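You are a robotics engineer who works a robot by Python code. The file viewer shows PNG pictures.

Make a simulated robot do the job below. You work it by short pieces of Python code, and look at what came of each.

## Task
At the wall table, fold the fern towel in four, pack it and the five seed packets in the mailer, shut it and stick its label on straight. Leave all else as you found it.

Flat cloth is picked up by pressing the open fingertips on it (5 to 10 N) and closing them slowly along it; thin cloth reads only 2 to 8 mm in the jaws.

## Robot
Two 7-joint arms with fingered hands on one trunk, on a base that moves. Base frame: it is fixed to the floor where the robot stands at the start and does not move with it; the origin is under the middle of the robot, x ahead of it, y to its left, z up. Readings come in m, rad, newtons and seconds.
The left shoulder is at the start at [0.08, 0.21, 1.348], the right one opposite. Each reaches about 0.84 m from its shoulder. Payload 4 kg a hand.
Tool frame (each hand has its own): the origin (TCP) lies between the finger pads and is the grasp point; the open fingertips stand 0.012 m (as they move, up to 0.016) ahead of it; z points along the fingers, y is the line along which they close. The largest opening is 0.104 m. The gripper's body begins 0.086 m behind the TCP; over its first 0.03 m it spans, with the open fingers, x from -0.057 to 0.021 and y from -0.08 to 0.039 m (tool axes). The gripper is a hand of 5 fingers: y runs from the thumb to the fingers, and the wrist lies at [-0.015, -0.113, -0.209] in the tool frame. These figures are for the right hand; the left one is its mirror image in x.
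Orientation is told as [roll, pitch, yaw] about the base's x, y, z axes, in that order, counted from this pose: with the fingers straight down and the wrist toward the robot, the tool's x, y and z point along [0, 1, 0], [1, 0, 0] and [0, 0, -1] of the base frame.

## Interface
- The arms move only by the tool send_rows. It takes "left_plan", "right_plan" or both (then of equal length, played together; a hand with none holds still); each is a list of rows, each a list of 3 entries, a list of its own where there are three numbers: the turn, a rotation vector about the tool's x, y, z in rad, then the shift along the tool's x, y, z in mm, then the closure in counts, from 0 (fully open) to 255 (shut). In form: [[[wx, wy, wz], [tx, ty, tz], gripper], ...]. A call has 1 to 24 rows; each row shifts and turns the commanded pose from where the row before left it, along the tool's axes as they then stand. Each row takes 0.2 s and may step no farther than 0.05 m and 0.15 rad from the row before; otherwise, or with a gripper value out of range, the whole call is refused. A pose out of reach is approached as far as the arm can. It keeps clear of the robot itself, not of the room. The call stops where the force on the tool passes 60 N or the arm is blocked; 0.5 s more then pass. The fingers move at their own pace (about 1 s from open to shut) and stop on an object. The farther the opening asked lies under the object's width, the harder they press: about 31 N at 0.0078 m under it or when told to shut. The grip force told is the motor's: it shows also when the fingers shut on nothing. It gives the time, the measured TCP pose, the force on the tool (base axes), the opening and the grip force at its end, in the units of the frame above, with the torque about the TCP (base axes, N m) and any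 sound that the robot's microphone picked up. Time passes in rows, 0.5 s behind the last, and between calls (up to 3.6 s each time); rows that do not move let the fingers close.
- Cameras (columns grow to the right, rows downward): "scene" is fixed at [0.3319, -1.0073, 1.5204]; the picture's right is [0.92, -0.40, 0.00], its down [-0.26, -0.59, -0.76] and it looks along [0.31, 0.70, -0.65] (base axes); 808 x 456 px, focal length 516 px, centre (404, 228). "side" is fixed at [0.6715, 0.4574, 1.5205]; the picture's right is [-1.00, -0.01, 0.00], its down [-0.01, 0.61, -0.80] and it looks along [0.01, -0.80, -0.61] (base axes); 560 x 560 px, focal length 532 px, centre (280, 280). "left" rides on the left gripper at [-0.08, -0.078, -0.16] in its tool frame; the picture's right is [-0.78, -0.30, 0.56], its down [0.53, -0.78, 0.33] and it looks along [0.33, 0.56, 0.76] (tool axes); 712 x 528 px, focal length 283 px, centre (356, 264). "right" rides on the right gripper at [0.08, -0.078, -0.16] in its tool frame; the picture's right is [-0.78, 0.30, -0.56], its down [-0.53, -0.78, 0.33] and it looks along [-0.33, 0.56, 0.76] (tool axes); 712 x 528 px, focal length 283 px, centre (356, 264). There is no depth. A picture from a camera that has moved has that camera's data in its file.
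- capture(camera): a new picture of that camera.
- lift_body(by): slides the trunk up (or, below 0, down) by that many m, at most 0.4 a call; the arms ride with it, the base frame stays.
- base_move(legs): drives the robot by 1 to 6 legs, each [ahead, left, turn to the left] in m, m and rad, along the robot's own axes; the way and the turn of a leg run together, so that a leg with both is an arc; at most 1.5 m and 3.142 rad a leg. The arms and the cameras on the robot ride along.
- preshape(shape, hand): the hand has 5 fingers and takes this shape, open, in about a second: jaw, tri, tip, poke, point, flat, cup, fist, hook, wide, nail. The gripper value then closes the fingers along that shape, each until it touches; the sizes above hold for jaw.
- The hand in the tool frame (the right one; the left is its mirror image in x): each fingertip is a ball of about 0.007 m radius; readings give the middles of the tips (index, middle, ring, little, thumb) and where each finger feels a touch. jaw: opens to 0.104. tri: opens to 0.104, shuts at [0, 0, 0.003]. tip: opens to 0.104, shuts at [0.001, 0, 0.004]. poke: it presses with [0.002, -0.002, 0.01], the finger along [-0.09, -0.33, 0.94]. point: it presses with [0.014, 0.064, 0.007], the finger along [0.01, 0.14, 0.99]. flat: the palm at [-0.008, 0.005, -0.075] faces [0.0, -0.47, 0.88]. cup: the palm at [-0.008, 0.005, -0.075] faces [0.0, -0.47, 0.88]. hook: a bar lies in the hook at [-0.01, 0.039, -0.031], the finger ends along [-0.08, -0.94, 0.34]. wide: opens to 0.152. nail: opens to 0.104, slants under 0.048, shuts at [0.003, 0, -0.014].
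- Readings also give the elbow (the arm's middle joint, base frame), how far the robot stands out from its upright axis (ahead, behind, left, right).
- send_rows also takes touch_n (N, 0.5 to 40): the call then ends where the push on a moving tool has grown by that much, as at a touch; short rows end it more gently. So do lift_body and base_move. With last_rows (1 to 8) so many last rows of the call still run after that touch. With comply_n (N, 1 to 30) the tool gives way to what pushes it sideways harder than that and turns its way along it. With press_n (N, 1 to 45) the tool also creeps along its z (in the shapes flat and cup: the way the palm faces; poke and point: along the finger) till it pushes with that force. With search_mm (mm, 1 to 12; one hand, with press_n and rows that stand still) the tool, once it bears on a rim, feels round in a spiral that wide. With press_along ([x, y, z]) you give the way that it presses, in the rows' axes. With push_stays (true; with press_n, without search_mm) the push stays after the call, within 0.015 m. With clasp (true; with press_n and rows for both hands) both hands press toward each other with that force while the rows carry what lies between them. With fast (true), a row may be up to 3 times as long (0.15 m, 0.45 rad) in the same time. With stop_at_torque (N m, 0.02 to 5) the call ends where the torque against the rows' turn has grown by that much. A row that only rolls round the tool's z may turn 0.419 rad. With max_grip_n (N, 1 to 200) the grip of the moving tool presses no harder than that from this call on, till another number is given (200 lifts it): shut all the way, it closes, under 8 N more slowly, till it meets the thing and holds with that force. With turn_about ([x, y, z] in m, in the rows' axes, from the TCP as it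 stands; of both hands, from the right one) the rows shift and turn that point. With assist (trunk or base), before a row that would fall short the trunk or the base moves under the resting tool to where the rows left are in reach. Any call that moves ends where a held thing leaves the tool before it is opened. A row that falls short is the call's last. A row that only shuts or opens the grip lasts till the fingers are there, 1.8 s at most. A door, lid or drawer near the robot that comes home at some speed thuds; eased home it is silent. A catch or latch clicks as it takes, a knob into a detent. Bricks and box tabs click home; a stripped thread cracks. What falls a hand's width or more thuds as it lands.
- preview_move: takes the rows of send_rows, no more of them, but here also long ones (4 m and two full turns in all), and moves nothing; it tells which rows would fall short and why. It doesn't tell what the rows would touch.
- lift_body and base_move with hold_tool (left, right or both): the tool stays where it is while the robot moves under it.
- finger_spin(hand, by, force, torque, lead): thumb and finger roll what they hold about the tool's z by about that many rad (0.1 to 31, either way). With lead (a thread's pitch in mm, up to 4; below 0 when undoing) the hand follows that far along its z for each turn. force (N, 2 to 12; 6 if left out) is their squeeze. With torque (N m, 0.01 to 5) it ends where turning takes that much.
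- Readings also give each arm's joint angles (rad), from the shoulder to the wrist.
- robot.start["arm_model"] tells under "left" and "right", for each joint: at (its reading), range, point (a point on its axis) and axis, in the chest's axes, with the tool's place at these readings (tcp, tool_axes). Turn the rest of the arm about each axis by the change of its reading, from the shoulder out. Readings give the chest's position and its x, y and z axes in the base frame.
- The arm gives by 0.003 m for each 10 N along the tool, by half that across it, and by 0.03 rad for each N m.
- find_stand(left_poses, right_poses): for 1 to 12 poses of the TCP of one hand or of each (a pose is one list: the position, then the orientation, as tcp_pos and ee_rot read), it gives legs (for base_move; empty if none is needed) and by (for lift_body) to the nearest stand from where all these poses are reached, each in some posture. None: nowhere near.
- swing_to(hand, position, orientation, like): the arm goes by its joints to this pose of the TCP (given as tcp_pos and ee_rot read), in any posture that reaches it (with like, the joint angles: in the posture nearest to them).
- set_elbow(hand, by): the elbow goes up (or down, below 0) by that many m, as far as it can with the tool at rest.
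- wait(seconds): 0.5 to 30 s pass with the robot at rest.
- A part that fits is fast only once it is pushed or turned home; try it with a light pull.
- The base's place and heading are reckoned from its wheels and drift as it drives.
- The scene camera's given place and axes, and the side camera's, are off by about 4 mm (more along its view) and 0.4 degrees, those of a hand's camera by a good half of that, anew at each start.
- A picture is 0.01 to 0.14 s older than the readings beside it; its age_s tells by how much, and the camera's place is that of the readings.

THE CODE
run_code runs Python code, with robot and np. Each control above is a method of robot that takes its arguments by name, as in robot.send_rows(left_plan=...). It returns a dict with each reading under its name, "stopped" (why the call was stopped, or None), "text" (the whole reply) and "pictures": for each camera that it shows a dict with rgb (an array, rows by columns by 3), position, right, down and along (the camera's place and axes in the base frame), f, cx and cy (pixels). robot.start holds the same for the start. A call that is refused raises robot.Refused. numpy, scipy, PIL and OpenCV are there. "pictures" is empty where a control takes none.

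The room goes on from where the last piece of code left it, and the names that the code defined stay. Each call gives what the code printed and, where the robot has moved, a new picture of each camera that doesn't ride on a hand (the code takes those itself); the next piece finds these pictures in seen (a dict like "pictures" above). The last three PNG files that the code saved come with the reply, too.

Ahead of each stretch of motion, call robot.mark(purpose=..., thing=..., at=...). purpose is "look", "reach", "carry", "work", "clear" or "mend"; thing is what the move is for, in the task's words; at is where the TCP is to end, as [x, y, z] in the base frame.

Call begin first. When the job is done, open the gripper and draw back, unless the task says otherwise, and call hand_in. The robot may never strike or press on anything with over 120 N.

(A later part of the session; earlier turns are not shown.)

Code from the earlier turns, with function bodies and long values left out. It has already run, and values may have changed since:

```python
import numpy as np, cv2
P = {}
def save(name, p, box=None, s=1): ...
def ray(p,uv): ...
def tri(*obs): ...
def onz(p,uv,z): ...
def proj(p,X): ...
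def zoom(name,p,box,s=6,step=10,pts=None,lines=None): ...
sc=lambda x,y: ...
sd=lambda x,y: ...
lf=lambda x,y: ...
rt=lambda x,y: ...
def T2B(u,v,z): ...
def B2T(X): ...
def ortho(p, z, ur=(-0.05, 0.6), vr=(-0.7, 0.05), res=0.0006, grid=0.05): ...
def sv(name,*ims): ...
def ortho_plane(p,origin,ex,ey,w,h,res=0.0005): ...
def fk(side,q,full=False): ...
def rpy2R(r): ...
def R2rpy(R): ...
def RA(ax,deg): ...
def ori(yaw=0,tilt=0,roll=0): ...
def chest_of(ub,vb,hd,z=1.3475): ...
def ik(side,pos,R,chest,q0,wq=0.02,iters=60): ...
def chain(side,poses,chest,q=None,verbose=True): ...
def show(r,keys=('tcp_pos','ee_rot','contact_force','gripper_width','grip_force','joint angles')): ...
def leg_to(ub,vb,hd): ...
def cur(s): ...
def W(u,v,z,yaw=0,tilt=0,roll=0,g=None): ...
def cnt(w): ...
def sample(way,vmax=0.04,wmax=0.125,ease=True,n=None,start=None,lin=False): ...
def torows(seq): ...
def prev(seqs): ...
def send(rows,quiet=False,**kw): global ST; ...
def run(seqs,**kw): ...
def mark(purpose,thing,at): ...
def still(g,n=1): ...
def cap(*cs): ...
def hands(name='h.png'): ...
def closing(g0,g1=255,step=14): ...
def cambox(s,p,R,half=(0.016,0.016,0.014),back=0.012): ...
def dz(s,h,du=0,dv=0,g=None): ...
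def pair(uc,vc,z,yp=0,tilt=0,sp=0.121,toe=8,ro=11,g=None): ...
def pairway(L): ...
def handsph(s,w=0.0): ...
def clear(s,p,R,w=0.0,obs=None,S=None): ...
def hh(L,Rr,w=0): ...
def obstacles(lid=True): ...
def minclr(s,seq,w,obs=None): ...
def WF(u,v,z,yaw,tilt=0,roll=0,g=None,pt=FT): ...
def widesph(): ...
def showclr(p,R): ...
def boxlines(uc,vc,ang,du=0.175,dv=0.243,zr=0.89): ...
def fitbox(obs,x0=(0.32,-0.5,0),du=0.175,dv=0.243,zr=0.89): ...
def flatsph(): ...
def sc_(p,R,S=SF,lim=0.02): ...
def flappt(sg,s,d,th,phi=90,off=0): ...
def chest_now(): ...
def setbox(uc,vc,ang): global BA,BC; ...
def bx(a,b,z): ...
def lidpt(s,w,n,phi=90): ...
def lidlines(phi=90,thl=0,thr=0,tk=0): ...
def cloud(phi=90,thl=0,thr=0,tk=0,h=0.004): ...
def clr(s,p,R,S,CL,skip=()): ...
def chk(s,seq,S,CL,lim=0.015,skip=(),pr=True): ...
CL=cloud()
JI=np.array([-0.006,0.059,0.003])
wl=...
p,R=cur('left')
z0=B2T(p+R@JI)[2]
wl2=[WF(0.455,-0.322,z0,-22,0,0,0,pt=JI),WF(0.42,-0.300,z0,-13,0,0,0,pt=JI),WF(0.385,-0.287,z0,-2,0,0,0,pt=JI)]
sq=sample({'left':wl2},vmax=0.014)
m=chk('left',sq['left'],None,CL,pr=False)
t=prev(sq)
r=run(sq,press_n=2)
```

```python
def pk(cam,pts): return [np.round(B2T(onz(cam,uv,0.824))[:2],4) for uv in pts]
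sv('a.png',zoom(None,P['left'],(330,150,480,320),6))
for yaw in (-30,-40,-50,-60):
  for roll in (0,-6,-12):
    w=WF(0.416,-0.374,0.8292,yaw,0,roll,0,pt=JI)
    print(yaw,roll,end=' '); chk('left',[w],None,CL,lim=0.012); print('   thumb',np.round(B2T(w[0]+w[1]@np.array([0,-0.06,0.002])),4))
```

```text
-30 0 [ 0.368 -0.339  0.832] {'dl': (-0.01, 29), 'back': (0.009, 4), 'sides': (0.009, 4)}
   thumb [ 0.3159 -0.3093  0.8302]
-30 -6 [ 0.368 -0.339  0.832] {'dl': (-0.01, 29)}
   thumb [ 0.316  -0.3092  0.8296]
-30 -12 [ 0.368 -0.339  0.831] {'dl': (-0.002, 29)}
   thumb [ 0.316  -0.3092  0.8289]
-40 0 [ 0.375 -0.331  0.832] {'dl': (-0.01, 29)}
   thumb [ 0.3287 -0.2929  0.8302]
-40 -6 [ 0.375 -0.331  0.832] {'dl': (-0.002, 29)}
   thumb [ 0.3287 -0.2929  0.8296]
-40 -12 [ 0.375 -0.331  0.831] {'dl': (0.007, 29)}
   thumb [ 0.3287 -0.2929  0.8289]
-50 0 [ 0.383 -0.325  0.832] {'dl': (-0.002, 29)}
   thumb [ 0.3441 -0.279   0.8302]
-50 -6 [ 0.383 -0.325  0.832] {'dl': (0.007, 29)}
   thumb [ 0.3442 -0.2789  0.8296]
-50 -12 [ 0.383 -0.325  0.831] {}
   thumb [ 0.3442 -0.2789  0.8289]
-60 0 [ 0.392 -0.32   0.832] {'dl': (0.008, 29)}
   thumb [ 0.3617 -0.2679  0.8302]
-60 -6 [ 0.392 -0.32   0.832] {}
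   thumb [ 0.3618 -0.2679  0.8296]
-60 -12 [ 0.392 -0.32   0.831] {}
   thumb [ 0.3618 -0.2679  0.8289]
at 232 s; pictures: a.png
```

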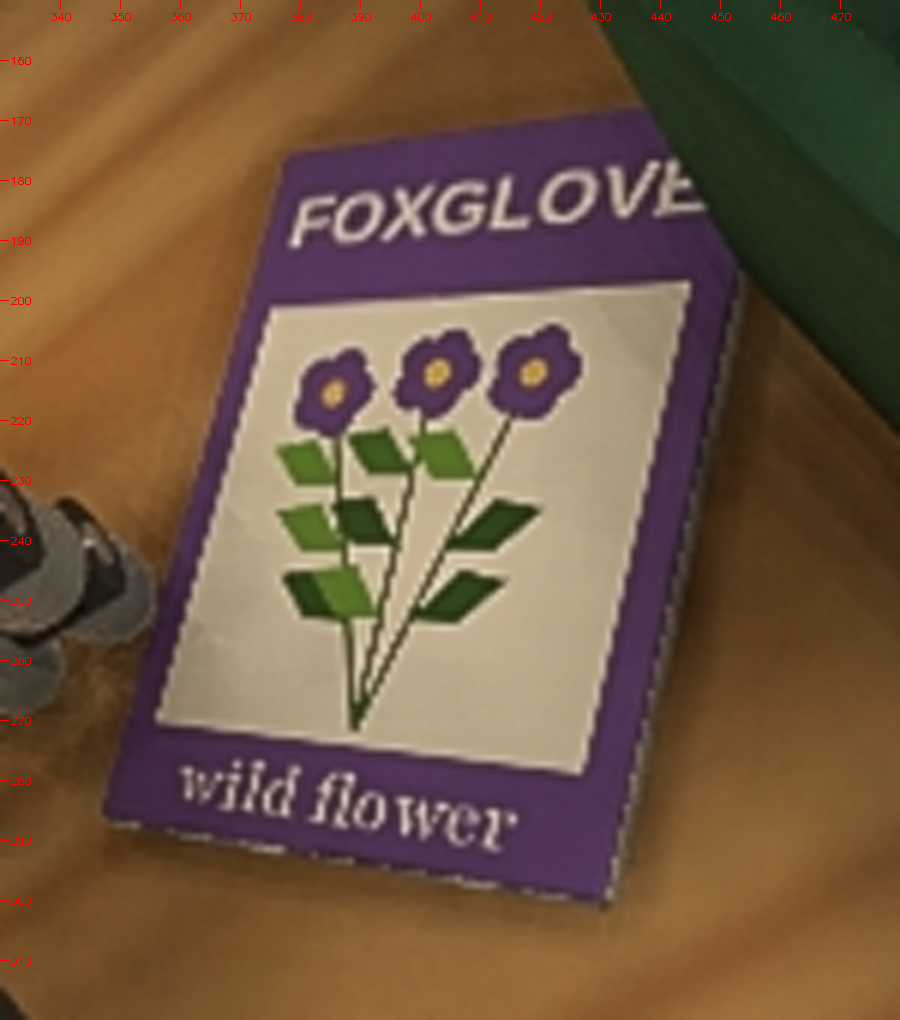

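```python
cap('left','side')
Bc,Ac,Dc=pk(P['left'],[(377.3,175.7),(347.3,286.5),(431,300)])
print(Ac,Bc,Dc,np.linalg.norm(Bc-Ac),np.linalg.norm(Dc-Ac))
cc=(Bc+Dc)/2; ax=np.degrees(np.arctan2(*(Bc-Ac)[::-1])); print(cc,ax)
print(np.round(B2T(cur('left')[0]),4))
for yaw in (ax,ax-3):
  h=np.array([np.cos(np.radians(yaw)),np.sin(np.radians(yaw))]); l=np.array([-h[1],h[0]])
  for off in (0.006,0.010,0.014):
    for roll in (0,-3,-5):
      c=cc+off*l
      print(round(yaw,1),off,roll,end=' '); chk('left',[W(c[0],c[1],0.831,yaw,0.3,roll,0)],None,CL,lim=0.012)
sv('h.png',P['left']['rgb'])
```

```text
[ 0.3582 -0.2722] [ 0.4338 -0.3358] [ 0.3137 -0.3238] 0.0987943318212133 0.06813816845205044
[ 0.3738 -0.3298] -40.07289005235098
[ 0.3254 -0.2802  0.8325]
-40.1 0.006 0 [ 0.378 -0.325  0.831] {'dl': (-0.004, 29)}
-40.1 0.006 -3 [ 0.378 -0.325  0.831] {'dl': (0.0, 29)}
-40.1 0.006 -5 [ 0.378 -0.325  0.831] {'dl': (0.003, 29)}
-40.1 0.01 0 [ 0.38  -0.322  0.831] {'dl': (-0.0, 29)}
-40.1 0.01 -3 [ 0.38  -0.322  0.831] {'dl': (0.004, 29)}
-40.1 0.01 -5 [ 0.38  -0.322  0.831] {'dl': (0.006, 29)}
-40.1 0.014 0 [ 0.383 -0.319  0.831] {'dl': (0.003, 29)}
-40.1 0.014 -3 [ 0.383 -0.319  0.831] {'dl': (0.007, 29)}
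-40.1 0.014 -5 [ 0.383 -0.319  0.831] {'dl': (0.01, 29)}
-43.1 0.006 0 [ 0.378 -0.325  0.831] {'dl': (-0.004, 29)}
-43.1 0.006 -3 [ 0.378 -0.325  0.831] {'dl': (0.0, 29)}
-43.1 0.006 -5 [ 0.378 -0.325  0.831] {'dl': (0.003, 29)}
-43.1 0.01 0 [ 0.381 -0.322  0.831] {'dl': (-0.0, 29)}
-43.1 0.01 -3 [ 0.381 -0.322  0.831] {'dl': (0.004, 29)}
-43.1 0.01 -5 [ 0.381 -0.322  0.831] {'dl': (0.006, 29)}
-43.1 0.014 0 [ 0.383 -0.32   0.831] {'dl': (0.003, 29)}
-43.1 0.014 -3 [ 0.383 -0.32   0.831] {'dl': (0.007, 29)}
-43.1 0.014 -5 [ 0.383 -0.32   0.831] {'dl': (0.01, 29)}
at 232 s; pictures: h.png
```

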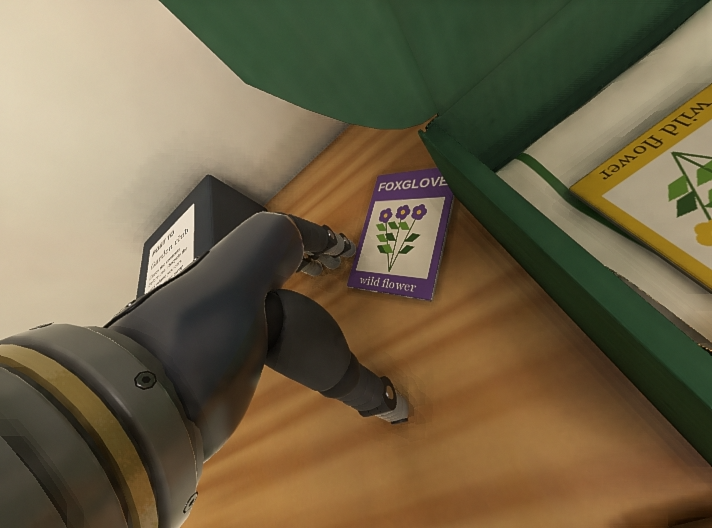

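```python
yaw=-40.3; h=np.array([np.cos(np.radians(yaw)),np.sin(np.radians(yaw))]); l=np.array([-h[1],h[0]]); c=cc+0.011*l+0.0005*h
wl=[W(0.333,-0.283,0.845,-9,0,0,0),W(0.367,-0.305,0.849,-32,0.3,-3,0),W(c[0],c[1],0.842,yaw,0.3,-3,0),W(c[0],c[1],0.8335,yaw,0.3,-3,0)]
sq=sample({'left':wl},vmax=0.025); m=chk('left',sq['left'],None,CL,lim=0.012); t=prev(sq); print(m)
assert m>0.002 and t.startswith('every row')
mark('reach','foxglove seed packet',wl[-1][0])
r=run(sq)
r=send({'left':still(0,3)},press_n=2.5)
print(r.get('left_touch'),[np.round(B2T(cur('left')[0]+cur('left')[1]@np.array(x)),4) for x in r['left_fingertips']])
cap('side','left')
sv('b.png',*[ortho(P[c_],0.824,(0.26,0.48),(-0.42,-0.22),0.0003) for c_ in ('left','side')])
sv('h.png',P['left']['rgb'])
```

```text
[ 0.325 -0.28   0.832] {}
[ 0.328 -0.281  0.839] {}
[ 0.336 -0.284  0.846] {}
[ 0.344 -0.289  0.847] {}
[ 0.353 -0.295  0.848] {}
[ 0.363 -0.302  0.849] {}
[ 0.375 -0.314  0.847] {'dl': (0.003, 29)}
[ 0.381 -0.322  0.842] {'dl': (0.001, 29)}
[ 0.381 -0.322  0.834] {'dl': (0.003, 29)}
preview 8 rows: every row is in reach
0.001
Traceback (most recent call last):
  File "code96", line 4, in <module>
    assert m>0.002 and t.startswith('every row')
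           ^^^^^^^^^^^^^^^^^^^^^^^^^^^^^^^^^^^^^
AssertionError
at 232 s; pictures: scene, side
```

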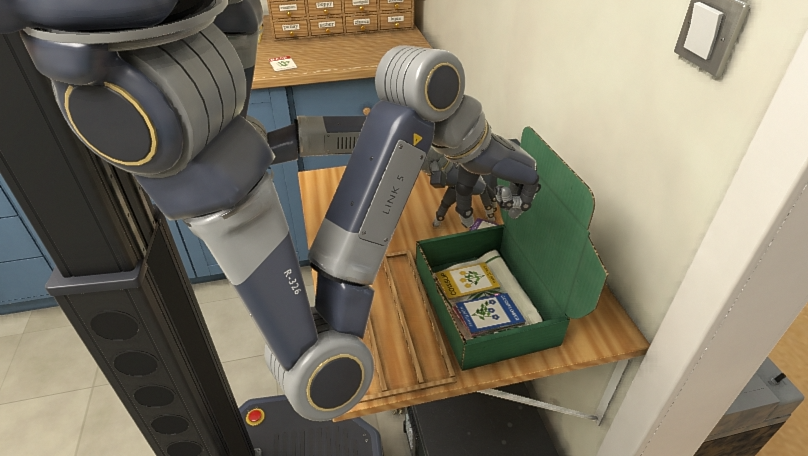

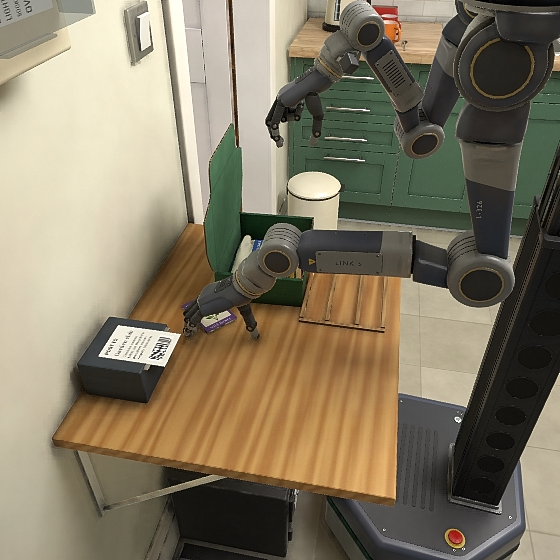

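```python
c=cc+0.012*l+0.0005*h
wl=[W(0.333,-0.283,0.844,-9,0,-1,0),W(0.367,-0.303,0.847,-32,0.3,-6,0),W(c[0],c[1],0.842,yaw,0.3,-6,0),W(c[0],c[1],0.8335,yaw,0.3,-3.5,0)]
sq=sample({'left':wl},vmax=0.025); m=chk('left',sq['left'],None,CL,lim=0.012); t=prev(sq); print(m)
assert m>0.003 and t.startswith('every row')
mark('reach','foxglove seed packet',wl[-1][0])
r=run(sq)
r=send({'left':still(0,3)},press_n=2.5)
print(r.get('left_touch'),[np.round(B2T(cur('left')[0]+cur('left')[1]@np.array(x)),4) for x in r['left_fingertips']])
cap('side','left')
sv('b.png',*[ortho(P[c_],0.824,(0.26,0.48),(-0.42,-0.22),0.0003) for c_ in ('left','side')])
sv('h.png',P['left']['rgb'])
```

```text
[ 0.325 -0.28   0.832] {}
[ 0.328 -0.281  0.839] {}
[ 0.336 -0.284  0.845] {}
[ 0.344 -0.288  0.846] {}
[ 0.353 -0.293  0.847] {}
[ 0.363 -0.3    0.847] {}
[ 0.375 -0.312  0.846] {'dl': (0.009, 29)}
[ 0.382 -0.321  0.842] {'dl': (0.006, 29)}
[ 0.382 -0.321  0.834] {'dl': (0.005, 29)}
preview 8 rows: every row is in reach
0.005
t 233.9 stopped None
left T [ 0.3804 -0.3217  0.8312] rot [-0.065, -0.006, -0.888] F [1.5, 0.4, 2.2] w 0.0988 g 0.1 q [0.035, 0.291, 0.201, 1.162, 0.522, -1.093, -0.997]
right T [ 0.2423 -0.5749  1.0919] rot [0.005, 0.0, -0.01] F [-0.8, -0.3, 0.6] w 0.0499 g 0.1 q [0.379, 0.386, -0.862, 2.206, 0.127, -1.82, 0.354]
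t 234.7 stopped None
left T [ 0.381  -0.3218  0.8314] rot [-0.064, -0.008, -0.889] F [0.3, 0.2, 3.1] w 0.0991 g 0.2 q [0.035, 0.291, 0.201, 1.164, 0.525, -1.091, -1.0]
right T [ 0.2429 -0.575   1.0916] rot [0.005, 0.0, -0.01] F [0.2, -0.6, 0.1] w 0.0499 g 0.0 q [0.379, 0.386, -0.86, 2.204, 0.127, -1.82, 0.354]
[None, [0.0153, 0.0621, 0.0098], None, None, None] [array([ 0.4215, -0.3634,  0.8294]), array([ 0.433 , -0.3519,  0.8277]), array([ 0.4444, -0.3401,  0.8295]), array([ 0.4533, -0.3264,  0.8492]), array([ 0.3354, -0.2824,  0.8299])]
at 235 s; pictures: scene, side, b.png, h.png
```

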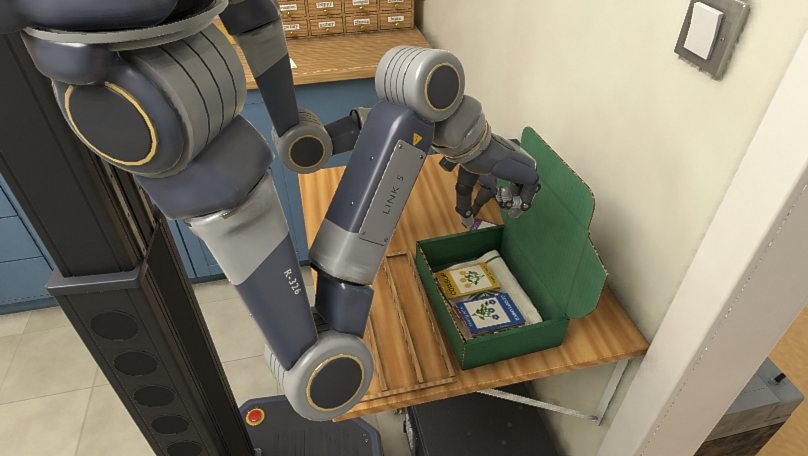

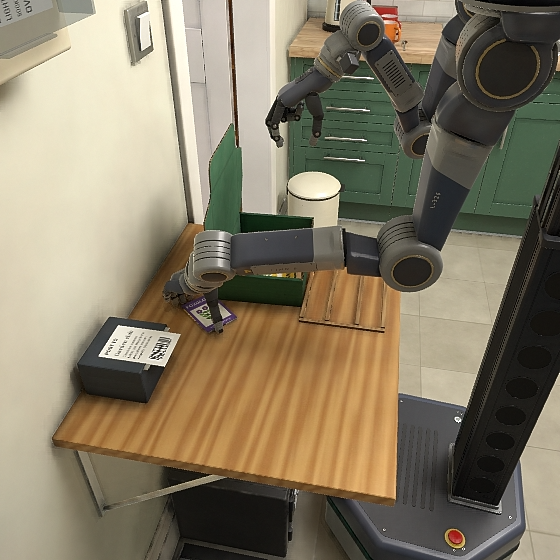

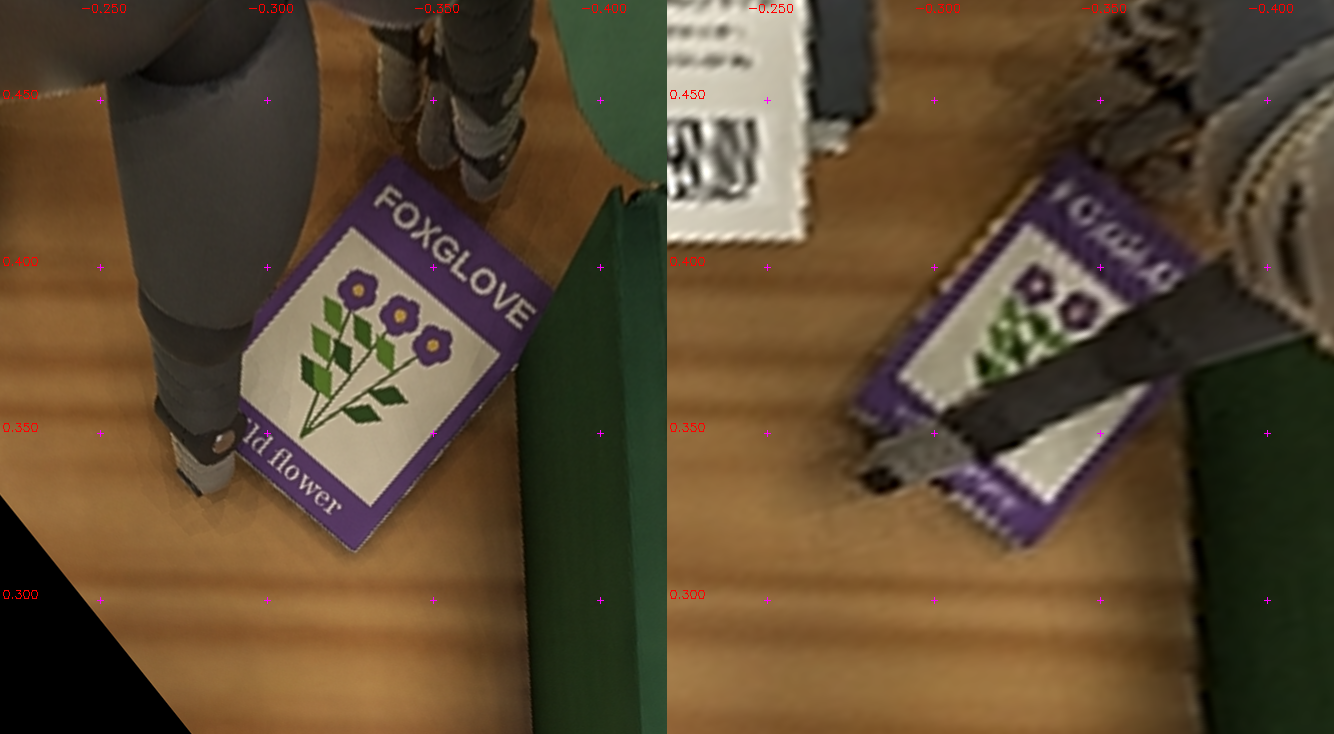

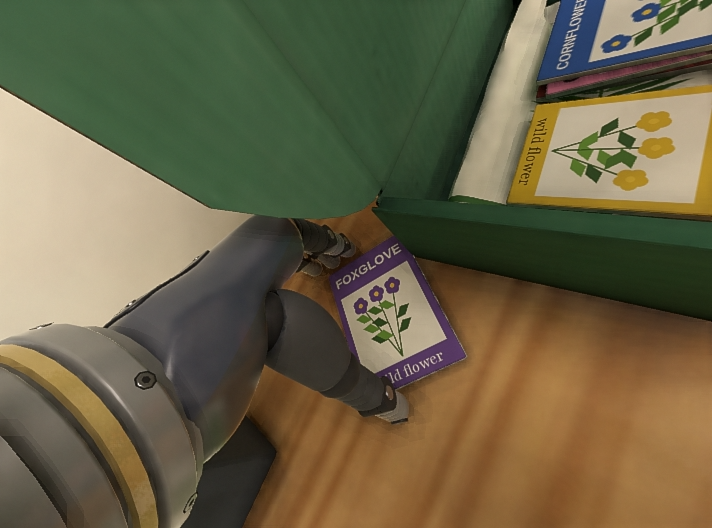

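```python
mark('work','foxglove seed packet',cur('left')[0])
r=send({'left':still(255,3)},max_grip_n=12)
print(r.get('left_touch'),[np.round(B2T(cur('left')[0]+cur('left')[1]@np.array(x)),4) for x in r['left_fingertips']])
cap('side','left')
sv('b.png',*[ortho(P[c_],0.824,(0.26,0.48),(-0.42,-0.22),0.0003) for c_ in ('left','side')])
sv('h.png',P['left']['rgb'])
```

```text
t 235.9 stopped None
left T [ 0.3826 -0.3201  0.8336] rot [-0.066, -0.005, -0.889] F [-0.3, 0.7, 5.7] w 0.0915 g 5.1 q [0.035, 0.293, 0.201, 1.166, 0.52, -1.098, -0.993]
right T [ 0.2429 -0.5751  1.0915] rot [0.005, 0.0, -0.01] F [0.0, -0.1, -0.4] w 0.0499 g 0.0 q [0.379, 0.386, -0.86, 2.204, 0.129, -1.82, 0.354]
[[-0.0057, 0.0528, 0.009], [0.0105, 0.0517, 0.0067], None, None, [0.0001, -0.0479, 0.0076]] [array([ 0.4202, -0.3605,  0.8303]), array([ 0.4322, -0.3493,  0.8296]), array([ 0.4378, -0.332 ,  0.8323]), array([ 0.4498, -0.32  ,  0.8468]), array([ 0.3435, -0.2869,  0.8304])]
at 236 s; pictures: scene, side, b.png, h.png
```

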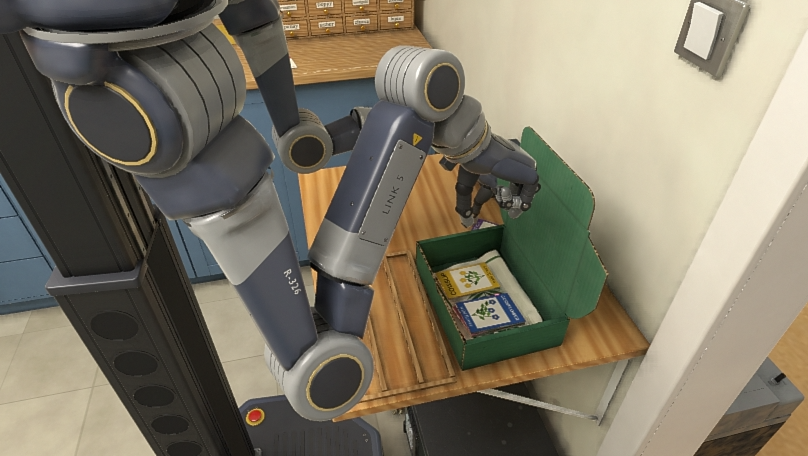

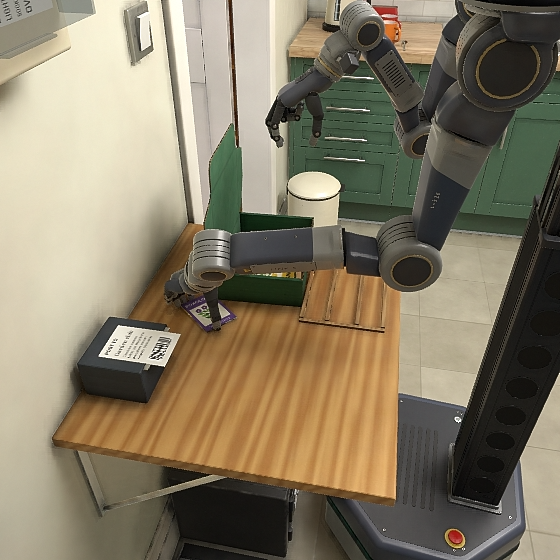

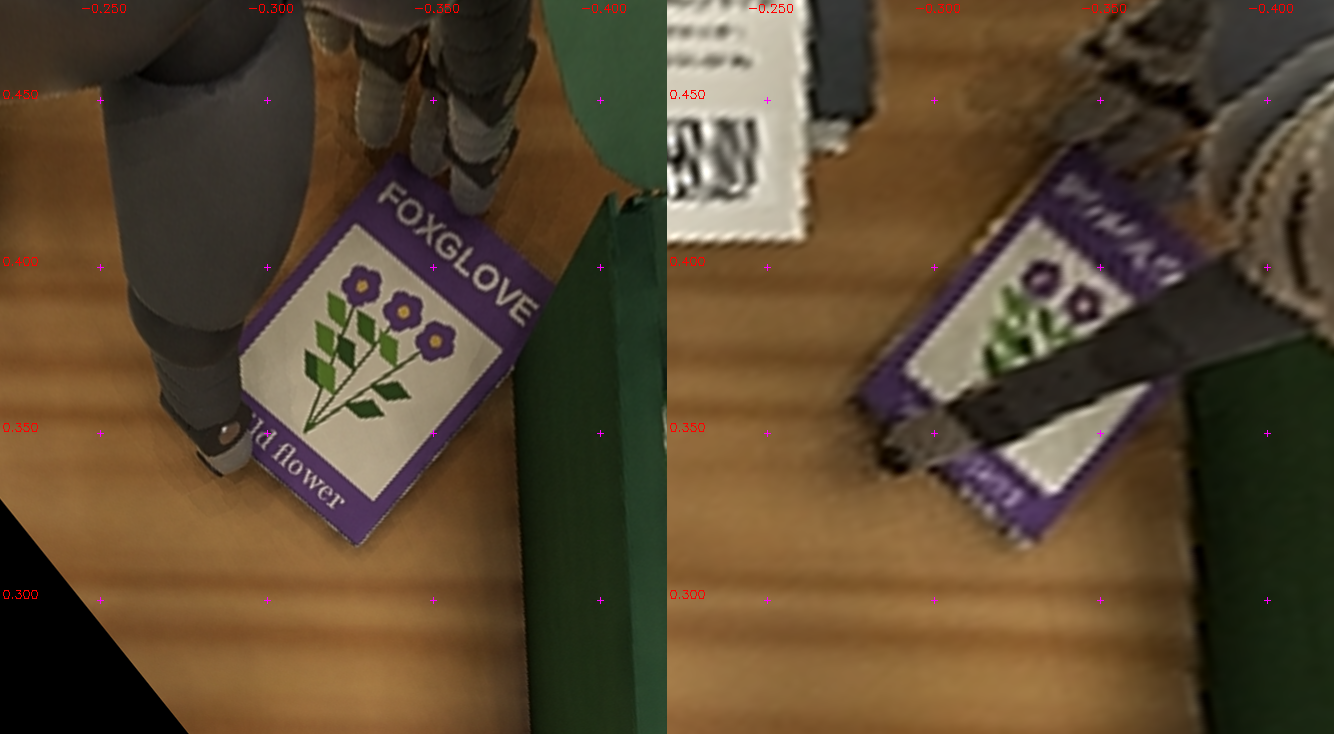

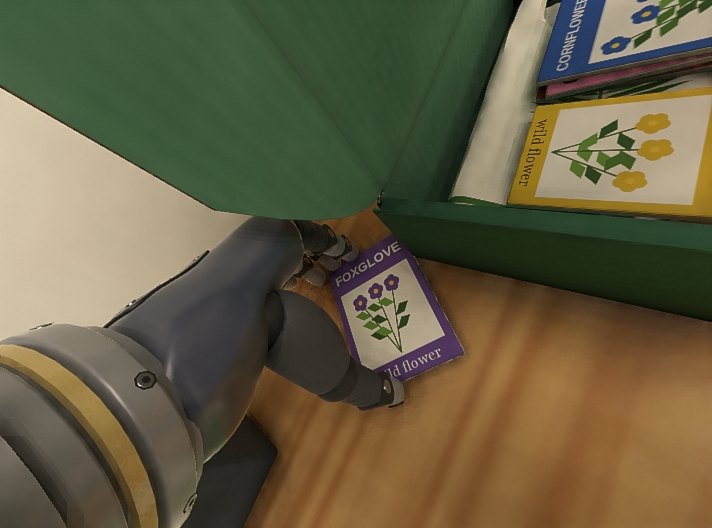

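```python
r=send({'left':still(255,7)})
print(r.get('left_touch'),[np.round(B2T(cur('left')[0]+cur('left')[1]@np.array(x)),4) for x in r['left_fingertips']])
cap('side','left')
sv('b.png',*[ortho(P[c_],0.824,(0.26,0.48),(-0.42,-0.22),0.0003) for c_ in ('left','side')])
sv('h.png',P['left']['rgb'])
```

```text
t 237.4 stopped None
left T [ 0.3826 -0.3201  0.8339] rot [-0.066, -0.003, -0.889] F [-0.2, 0.3, 5.9] w 0.0913 g 5.6 q [0.035, 0.295, 0.199, 1.166, 0.517, -1.1, -0.991]
right T [ 0.2428 -0.5751  1.0916] rot [0.005, 0.0, -0.01] F [0.1, 0.6, -0.1] w 0.0499 g 0.0 q [0.379, 0.386, -0.86, 2.204, 0.129, -1.82, 0.354]
[[-0.0054, 0.0521, 0.0089], [0.0107, 0.0515, 0.0079], None, None, [0.0, -0.048, 0.008]] [array([ 0.4193, -0.36  ,  0.8306]), array([ 0.4322, -0.3493,  0.8298]), array([ 0.4378, -0.332 ,  0.8325]), array([ 0.4498, -0.32  ,  0.847 ]), array([ 0.3435, -0.2869,  0.8309])]
at 237 s; pictures: scene, side, b.png, h.png
```

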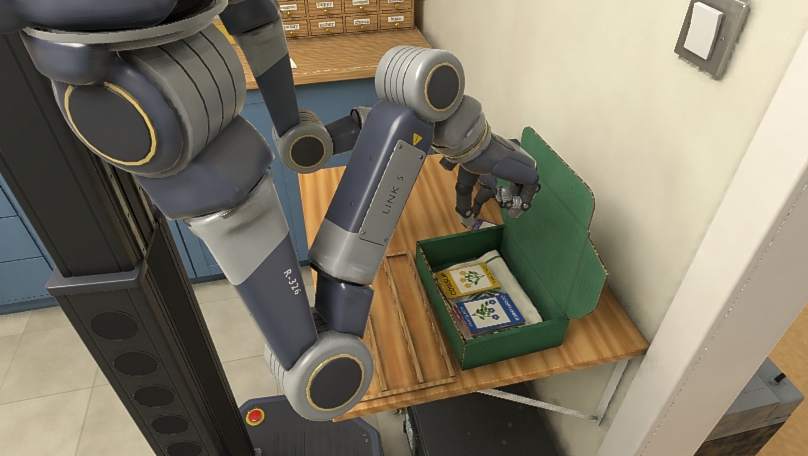

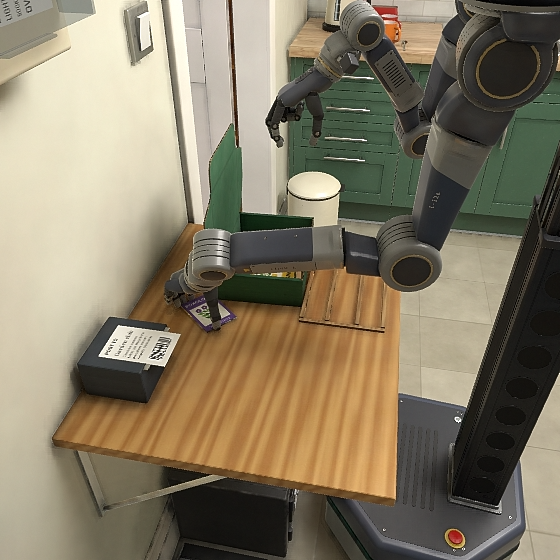

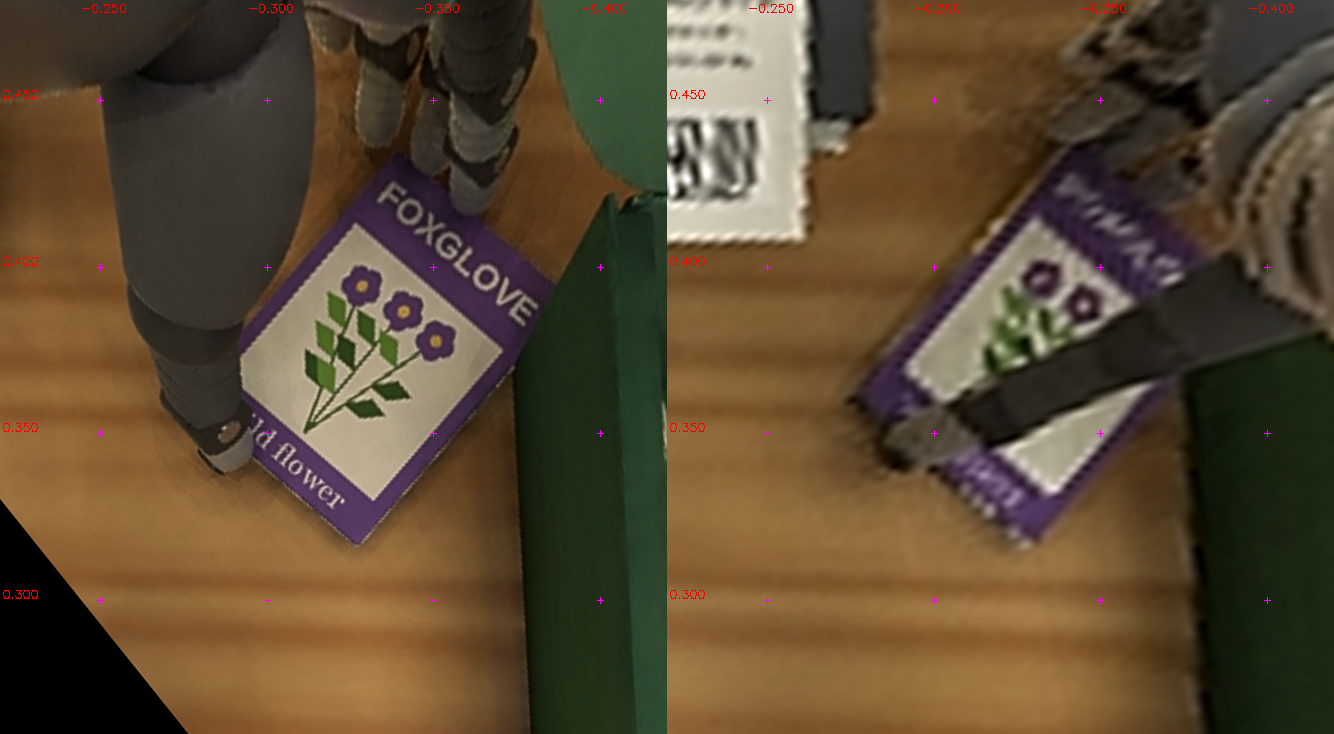

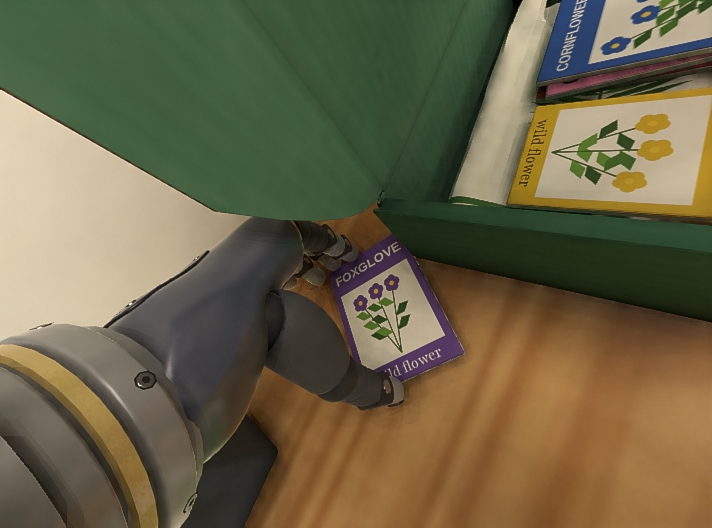

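```python
print(r['left_fingertips'])
p,R=cur('left'); z0=B2T(p)[2]
wl=[W(0.355,-0.297,z0+0.0003,-38,0.3,-3,255),W(0.315,-0.275,z0+0.0006,-20,0.3,-2,255),W(0.29,-0.272,z0+0.0006,0,0.3,-2,255)]
sq=sample({'left':wl},vmax=0.016,wmax=0.08); m=chk('left',sq['left'],handsph('left',0.09),CL,lim=0.012,pr=False); t=prev(sq); print(m,[hh(x[:2],cur('right'),0.09) for x in sq['left']])
assert m>0.003 and t.startswith('every row')
mark('carry','foxglove seed packet',wl[-1][0])
r=run(sq)
print(r.get('left_touch'),r['left_fingertips'],[np.round(B2T(cur('left')[0]+cur('left')[1]@np.array(x)),4) for x in r['left_fingertips']])
cap('side','left')
sv('b.png',*[ortho(P[c_],0.824,(0.2,0.42),(-0.40,-0.2),0.0003) for c_ in ('left','side')])
sv('h.png',P['left']['rgb'])
```

```text
[[-0.0062, 0.0538, 0.0039], [0.0103, 0.0567, 0.0036], [0.0269, 0.0497, -0.0002], [0.0428, 0.0511, -0.0158], [0.0, -0.0513, 0.0029]]
preview 14 rows: every row is in reach
0.006 [0.228, 0.233, 0.241, 0.247, 0.251, 0.251, 0.249, 0.246, 0.242, 0.237, 0.232, 0.227, 0.222, 0.217, 0.215]
t 240.6 stopped None
left T [ 0.2911 -0.273   0.8357] rot [-0.031, -0.017, -0.183] F [0.2, 0.7, 8.9] w 0.0722 g 12.0 q [0.014, -0.185, 0.084, 1.639, 0.063, -0.791, -0.026]
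right T [ 0.2428 -0.5752  1.0915] rot [0.005, 0.0, -0.01] F [-0.1, 0.4, -0.6] w 0.0499 g 0.0 q [0.379, 0.387, -0.859, 2.201, 0.131, -1.819, 0.354]
[[-0.0091, 0.0469, 0.0118], [0.0159, 0.051, 0.012], None, None, [0.0038, -0.0324, 0.0113]] [[-0.0062, 0.0419, 0.0055], [0.0108, 0.0504, 0.0032], [0.0266, 0.0481, 0.0], [0.0438, 0.0477, -0.0149], [0.0019, -0.0321, 0.0038]] [array([ 0.333 , -0.2795,  0.8311]), array([ 0.3415, -0.2624,  0.833 ]), array([ 0.3392, -0.2465,  0.8357]), array([ 0.3386, -0.2289,  0.85  ]), array([ 0.259 , -0.2712,  0.8313])]
at 241 s; pictures: scene, side, b.png, h.png
```

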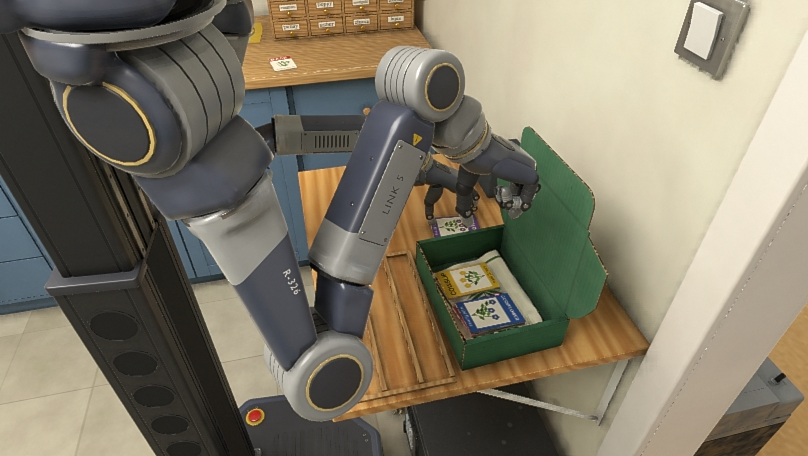

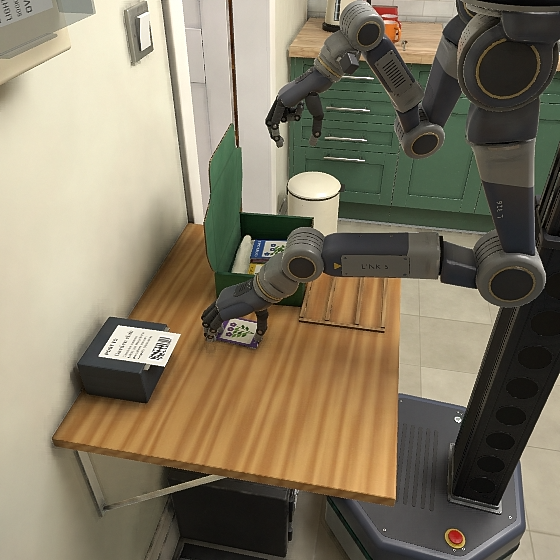

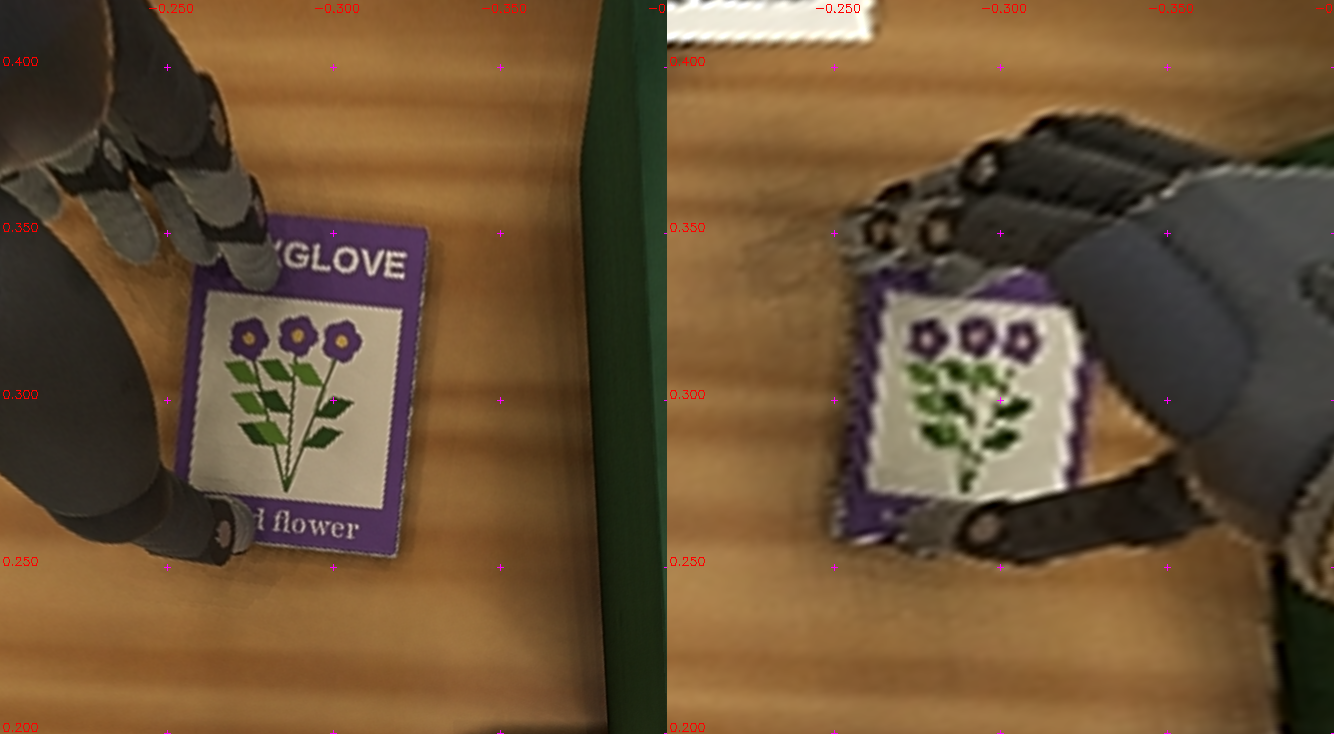

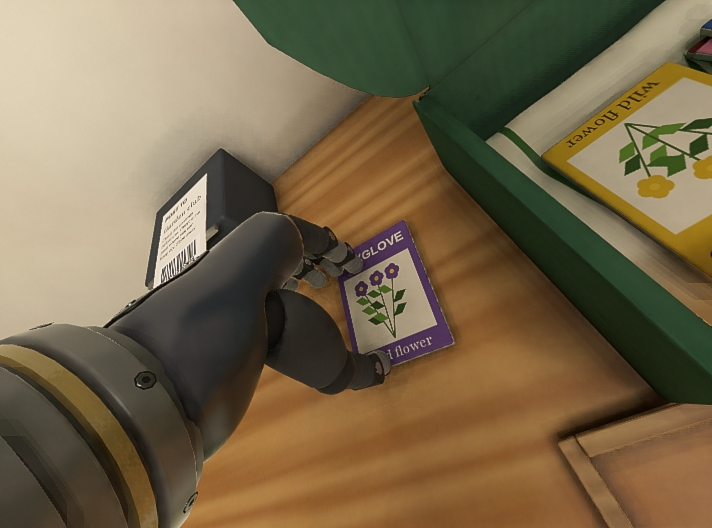

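```python
g8=cnt(0.080)
wl=[W(0.291,-0.273,0.848,-2,0.3,-1,g8),W(0.296,-0.282,0.855,-50,0.5,0,g8),W(0.297,-0.288,0.846,-95,0.5,0,g8)]
sq=sample({'left':wl},vmax=0.02,wmax=0.14)
sq['left']=[sq['left'][0]]+[(a,b,g8) for a,b,_ in sq['left'][1:]]
m=chk('left',sq['left'],handsph('left',0.08),CL,lim=0.012,pr=False); t=prev(sq); print(m,[hh(x[:2],cur('right'),0.09) for x in sq['left']])
assert m>0.003 and t.startswith('every row')
mark('reach','foxglove seed packet',wl[-1][0])
r=send({'left':still(g8,1)+torows(sq['left'])})
cap('side','left')
sv('b.png',*[ortho(P[c_],0.824,(0.2,0.42),(-0.40,-0.2),0.0003) for c_ in ('left','side')])
sv('h.png',P['left']['rgb'])
```

```text
preview 20 rows: every row is in reach
0.021 [0.215, 0.214, 0.212, 0.211, 0.211, 0.212, 0.217, 0.226, 0.238, 0.251, 0.266, 0.281, 0.284, 0.282, 0.282, 0.282, 0.282, 0.281, 0.28, 0.28, 0.28]
t 246.9 stopped None
left T [ 0.2953 -0.2889  0.8425] rot [-0.01, -0.009, -1.838] F [0.3, 0.0, -0.3] w 0.0783 g 0.1 q [0.157, 0.346, 0.22, 1.14, 0.538, -1.712, -1.909]
right T [ 0.2432 -0.5748  1.0915] rot [0.005, 0.0, -0.01] F [0.4, 0.2, -0.6] w 0.0499 g 0.1 q [0.379, 0.386, -0.86, 2.206, 0.127, -1.82, 0.354]
at 247 s; pictures: scene, side, b.png, h.png
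```

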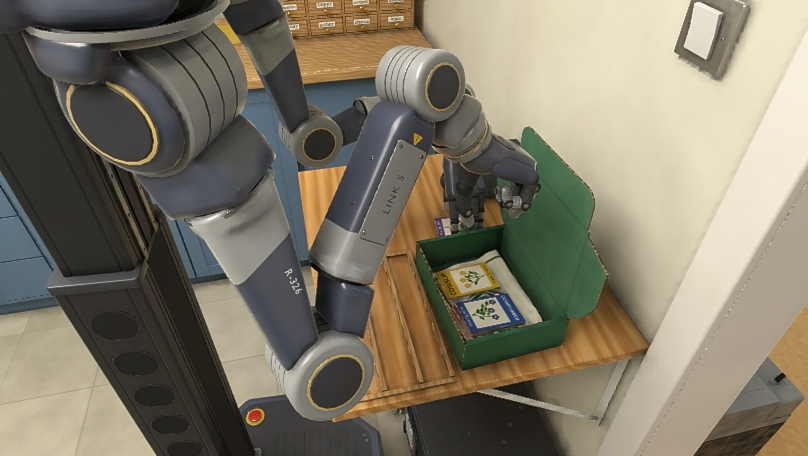

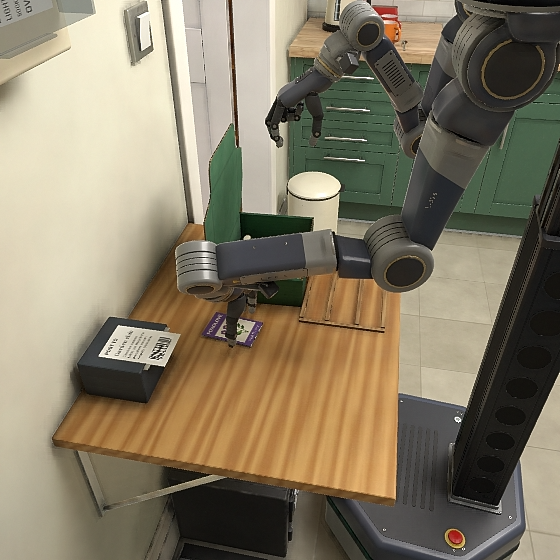

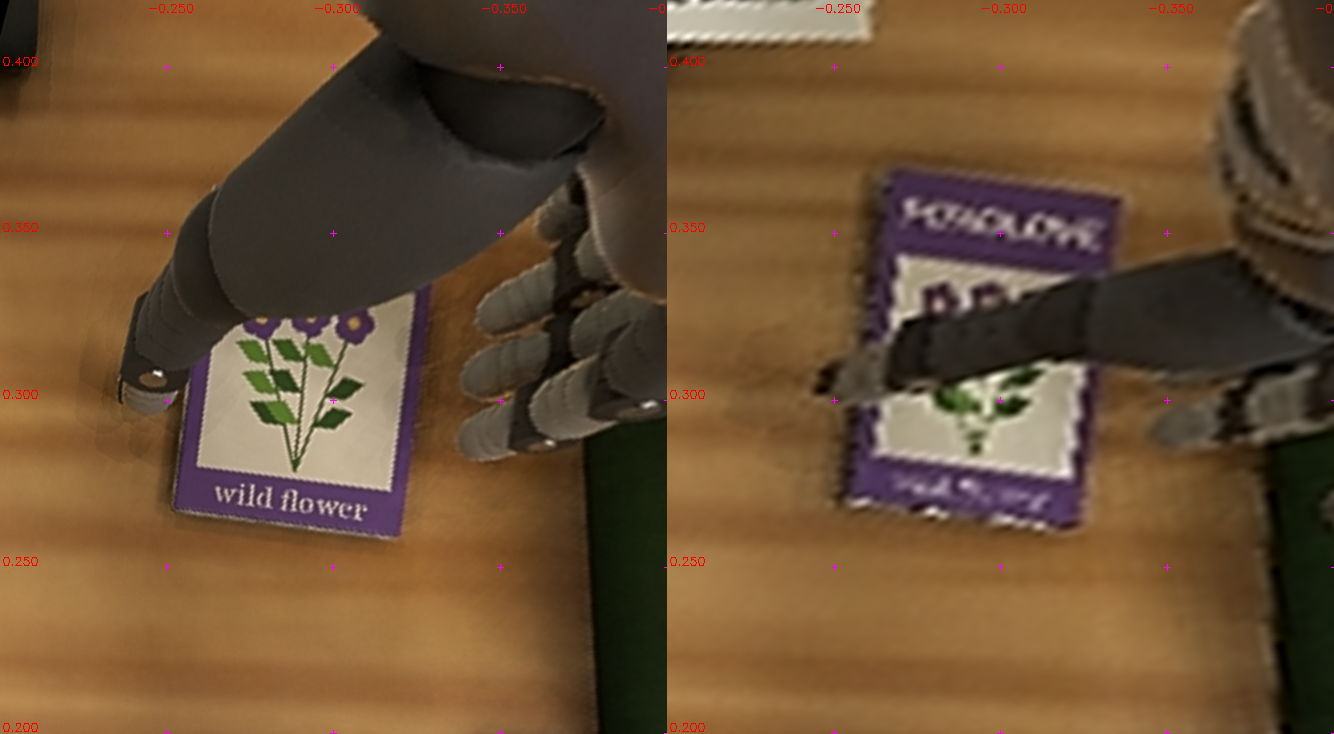

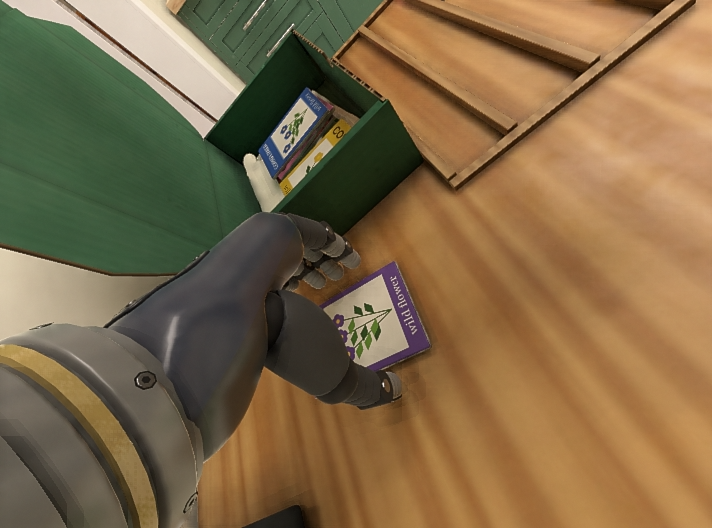

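```python
w=W(0.3055,-0.2915,0.8335,-97,0.5,0,g8)
sq=sample({'left':[W(0.303,-0.291,0.840,-96.5,0.5,0,g8),w]},vmax=0.008)
mark('reach','foxglove seed packet',w[0])
r=run(sq,quiet=True)
r=send({'left':still(g8,3)},press_n=2.5)
print(r.get('left_touch'),[np.round(B2T(cur('left')[0]+cur('left')[1]@np.array(x)),4) for x in r['left_fingertips']])
mark('work','foxglove seed packet',cur('left')[0])
r=send({'left':still(255,8)},max_grip_n=12)
print(r.get('left_touch'),r['left_fingertips'])
cap('side','left')
sv('b.png',*[ortho(P[c_],0.824,(0.2,0.42),(-0.40,-0.2),0.0003) for c_ in ('left','side')])
sv('h.png',P['left']['rgb'])
```

```text
t 249.0 stopped None
left T [ 0.3051 -0.2893  0.8314] rot [0.004, -0.012, -1.87] F [0.2, 0.0, 3.2] w 0.0784 g 0.1 q [0.162, 0.384, 0.211, 1.049, 0.531, -1.676, -1.963]
right T [ 0.2429 -0.575   1.0917] rot [0.005, 0.0, -0.01] F [-0.1, -0.4, 0.7] w 0.0499 g 0.1 q [0.379, 0.386, -0.86, 2.206, 0.127, -1.82, 0.354]
[None, [0.0064, 0.0484, 0.0126], None, None, [-0.0042, -0.0541, 0.0101]] [array([ 0.2936, -0.3352,  0.8274]), array([ 0.3107, -0.3376,  0.8281]), array([ 0.3265, -0.3399,  0.8314]), array([ 0.3423, -0.343 ,  0.8467]), array([ 0.3111, -0.2417,  0.8275])]
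t 250.7 stopped None
left T [ 0.3054 -0.289   0.8318] rot [0.004, -0.013, -1.87] F [0.2, 0.1, 4.5] w 0.0611 g 4.6 q [0.164, 0.386, 0.211, 1.047, 0.531, -1.677, -1.963]
right T [ 0.2429 -0.575   1.0916] rot [0.005, 0.0, -0.01] F [0.4, 0.3, -0.4] w 0.0499 g 0.1 q [0.379, 0.386, -0.86, 2.204, 0.127, -1.82, 0.354]
[[-0.0058, 0.0329, 0.0059], [0.0094, 0.0361, 0.0085], [0.0309, 0.0334, 0.0086], None, [-0.0002, -0.0389, 0.0063]] [[-0.0059, 0.036, 0.0038], [0.011, 0.038, 0.0037], [0.0278, 0.0344, 0.0001], [0.0429, 0.0335, -0.0122], [0.0001, -0.0409, 0.0022]]
at 251 s; pictures: scene, side, b.png, h.png
```

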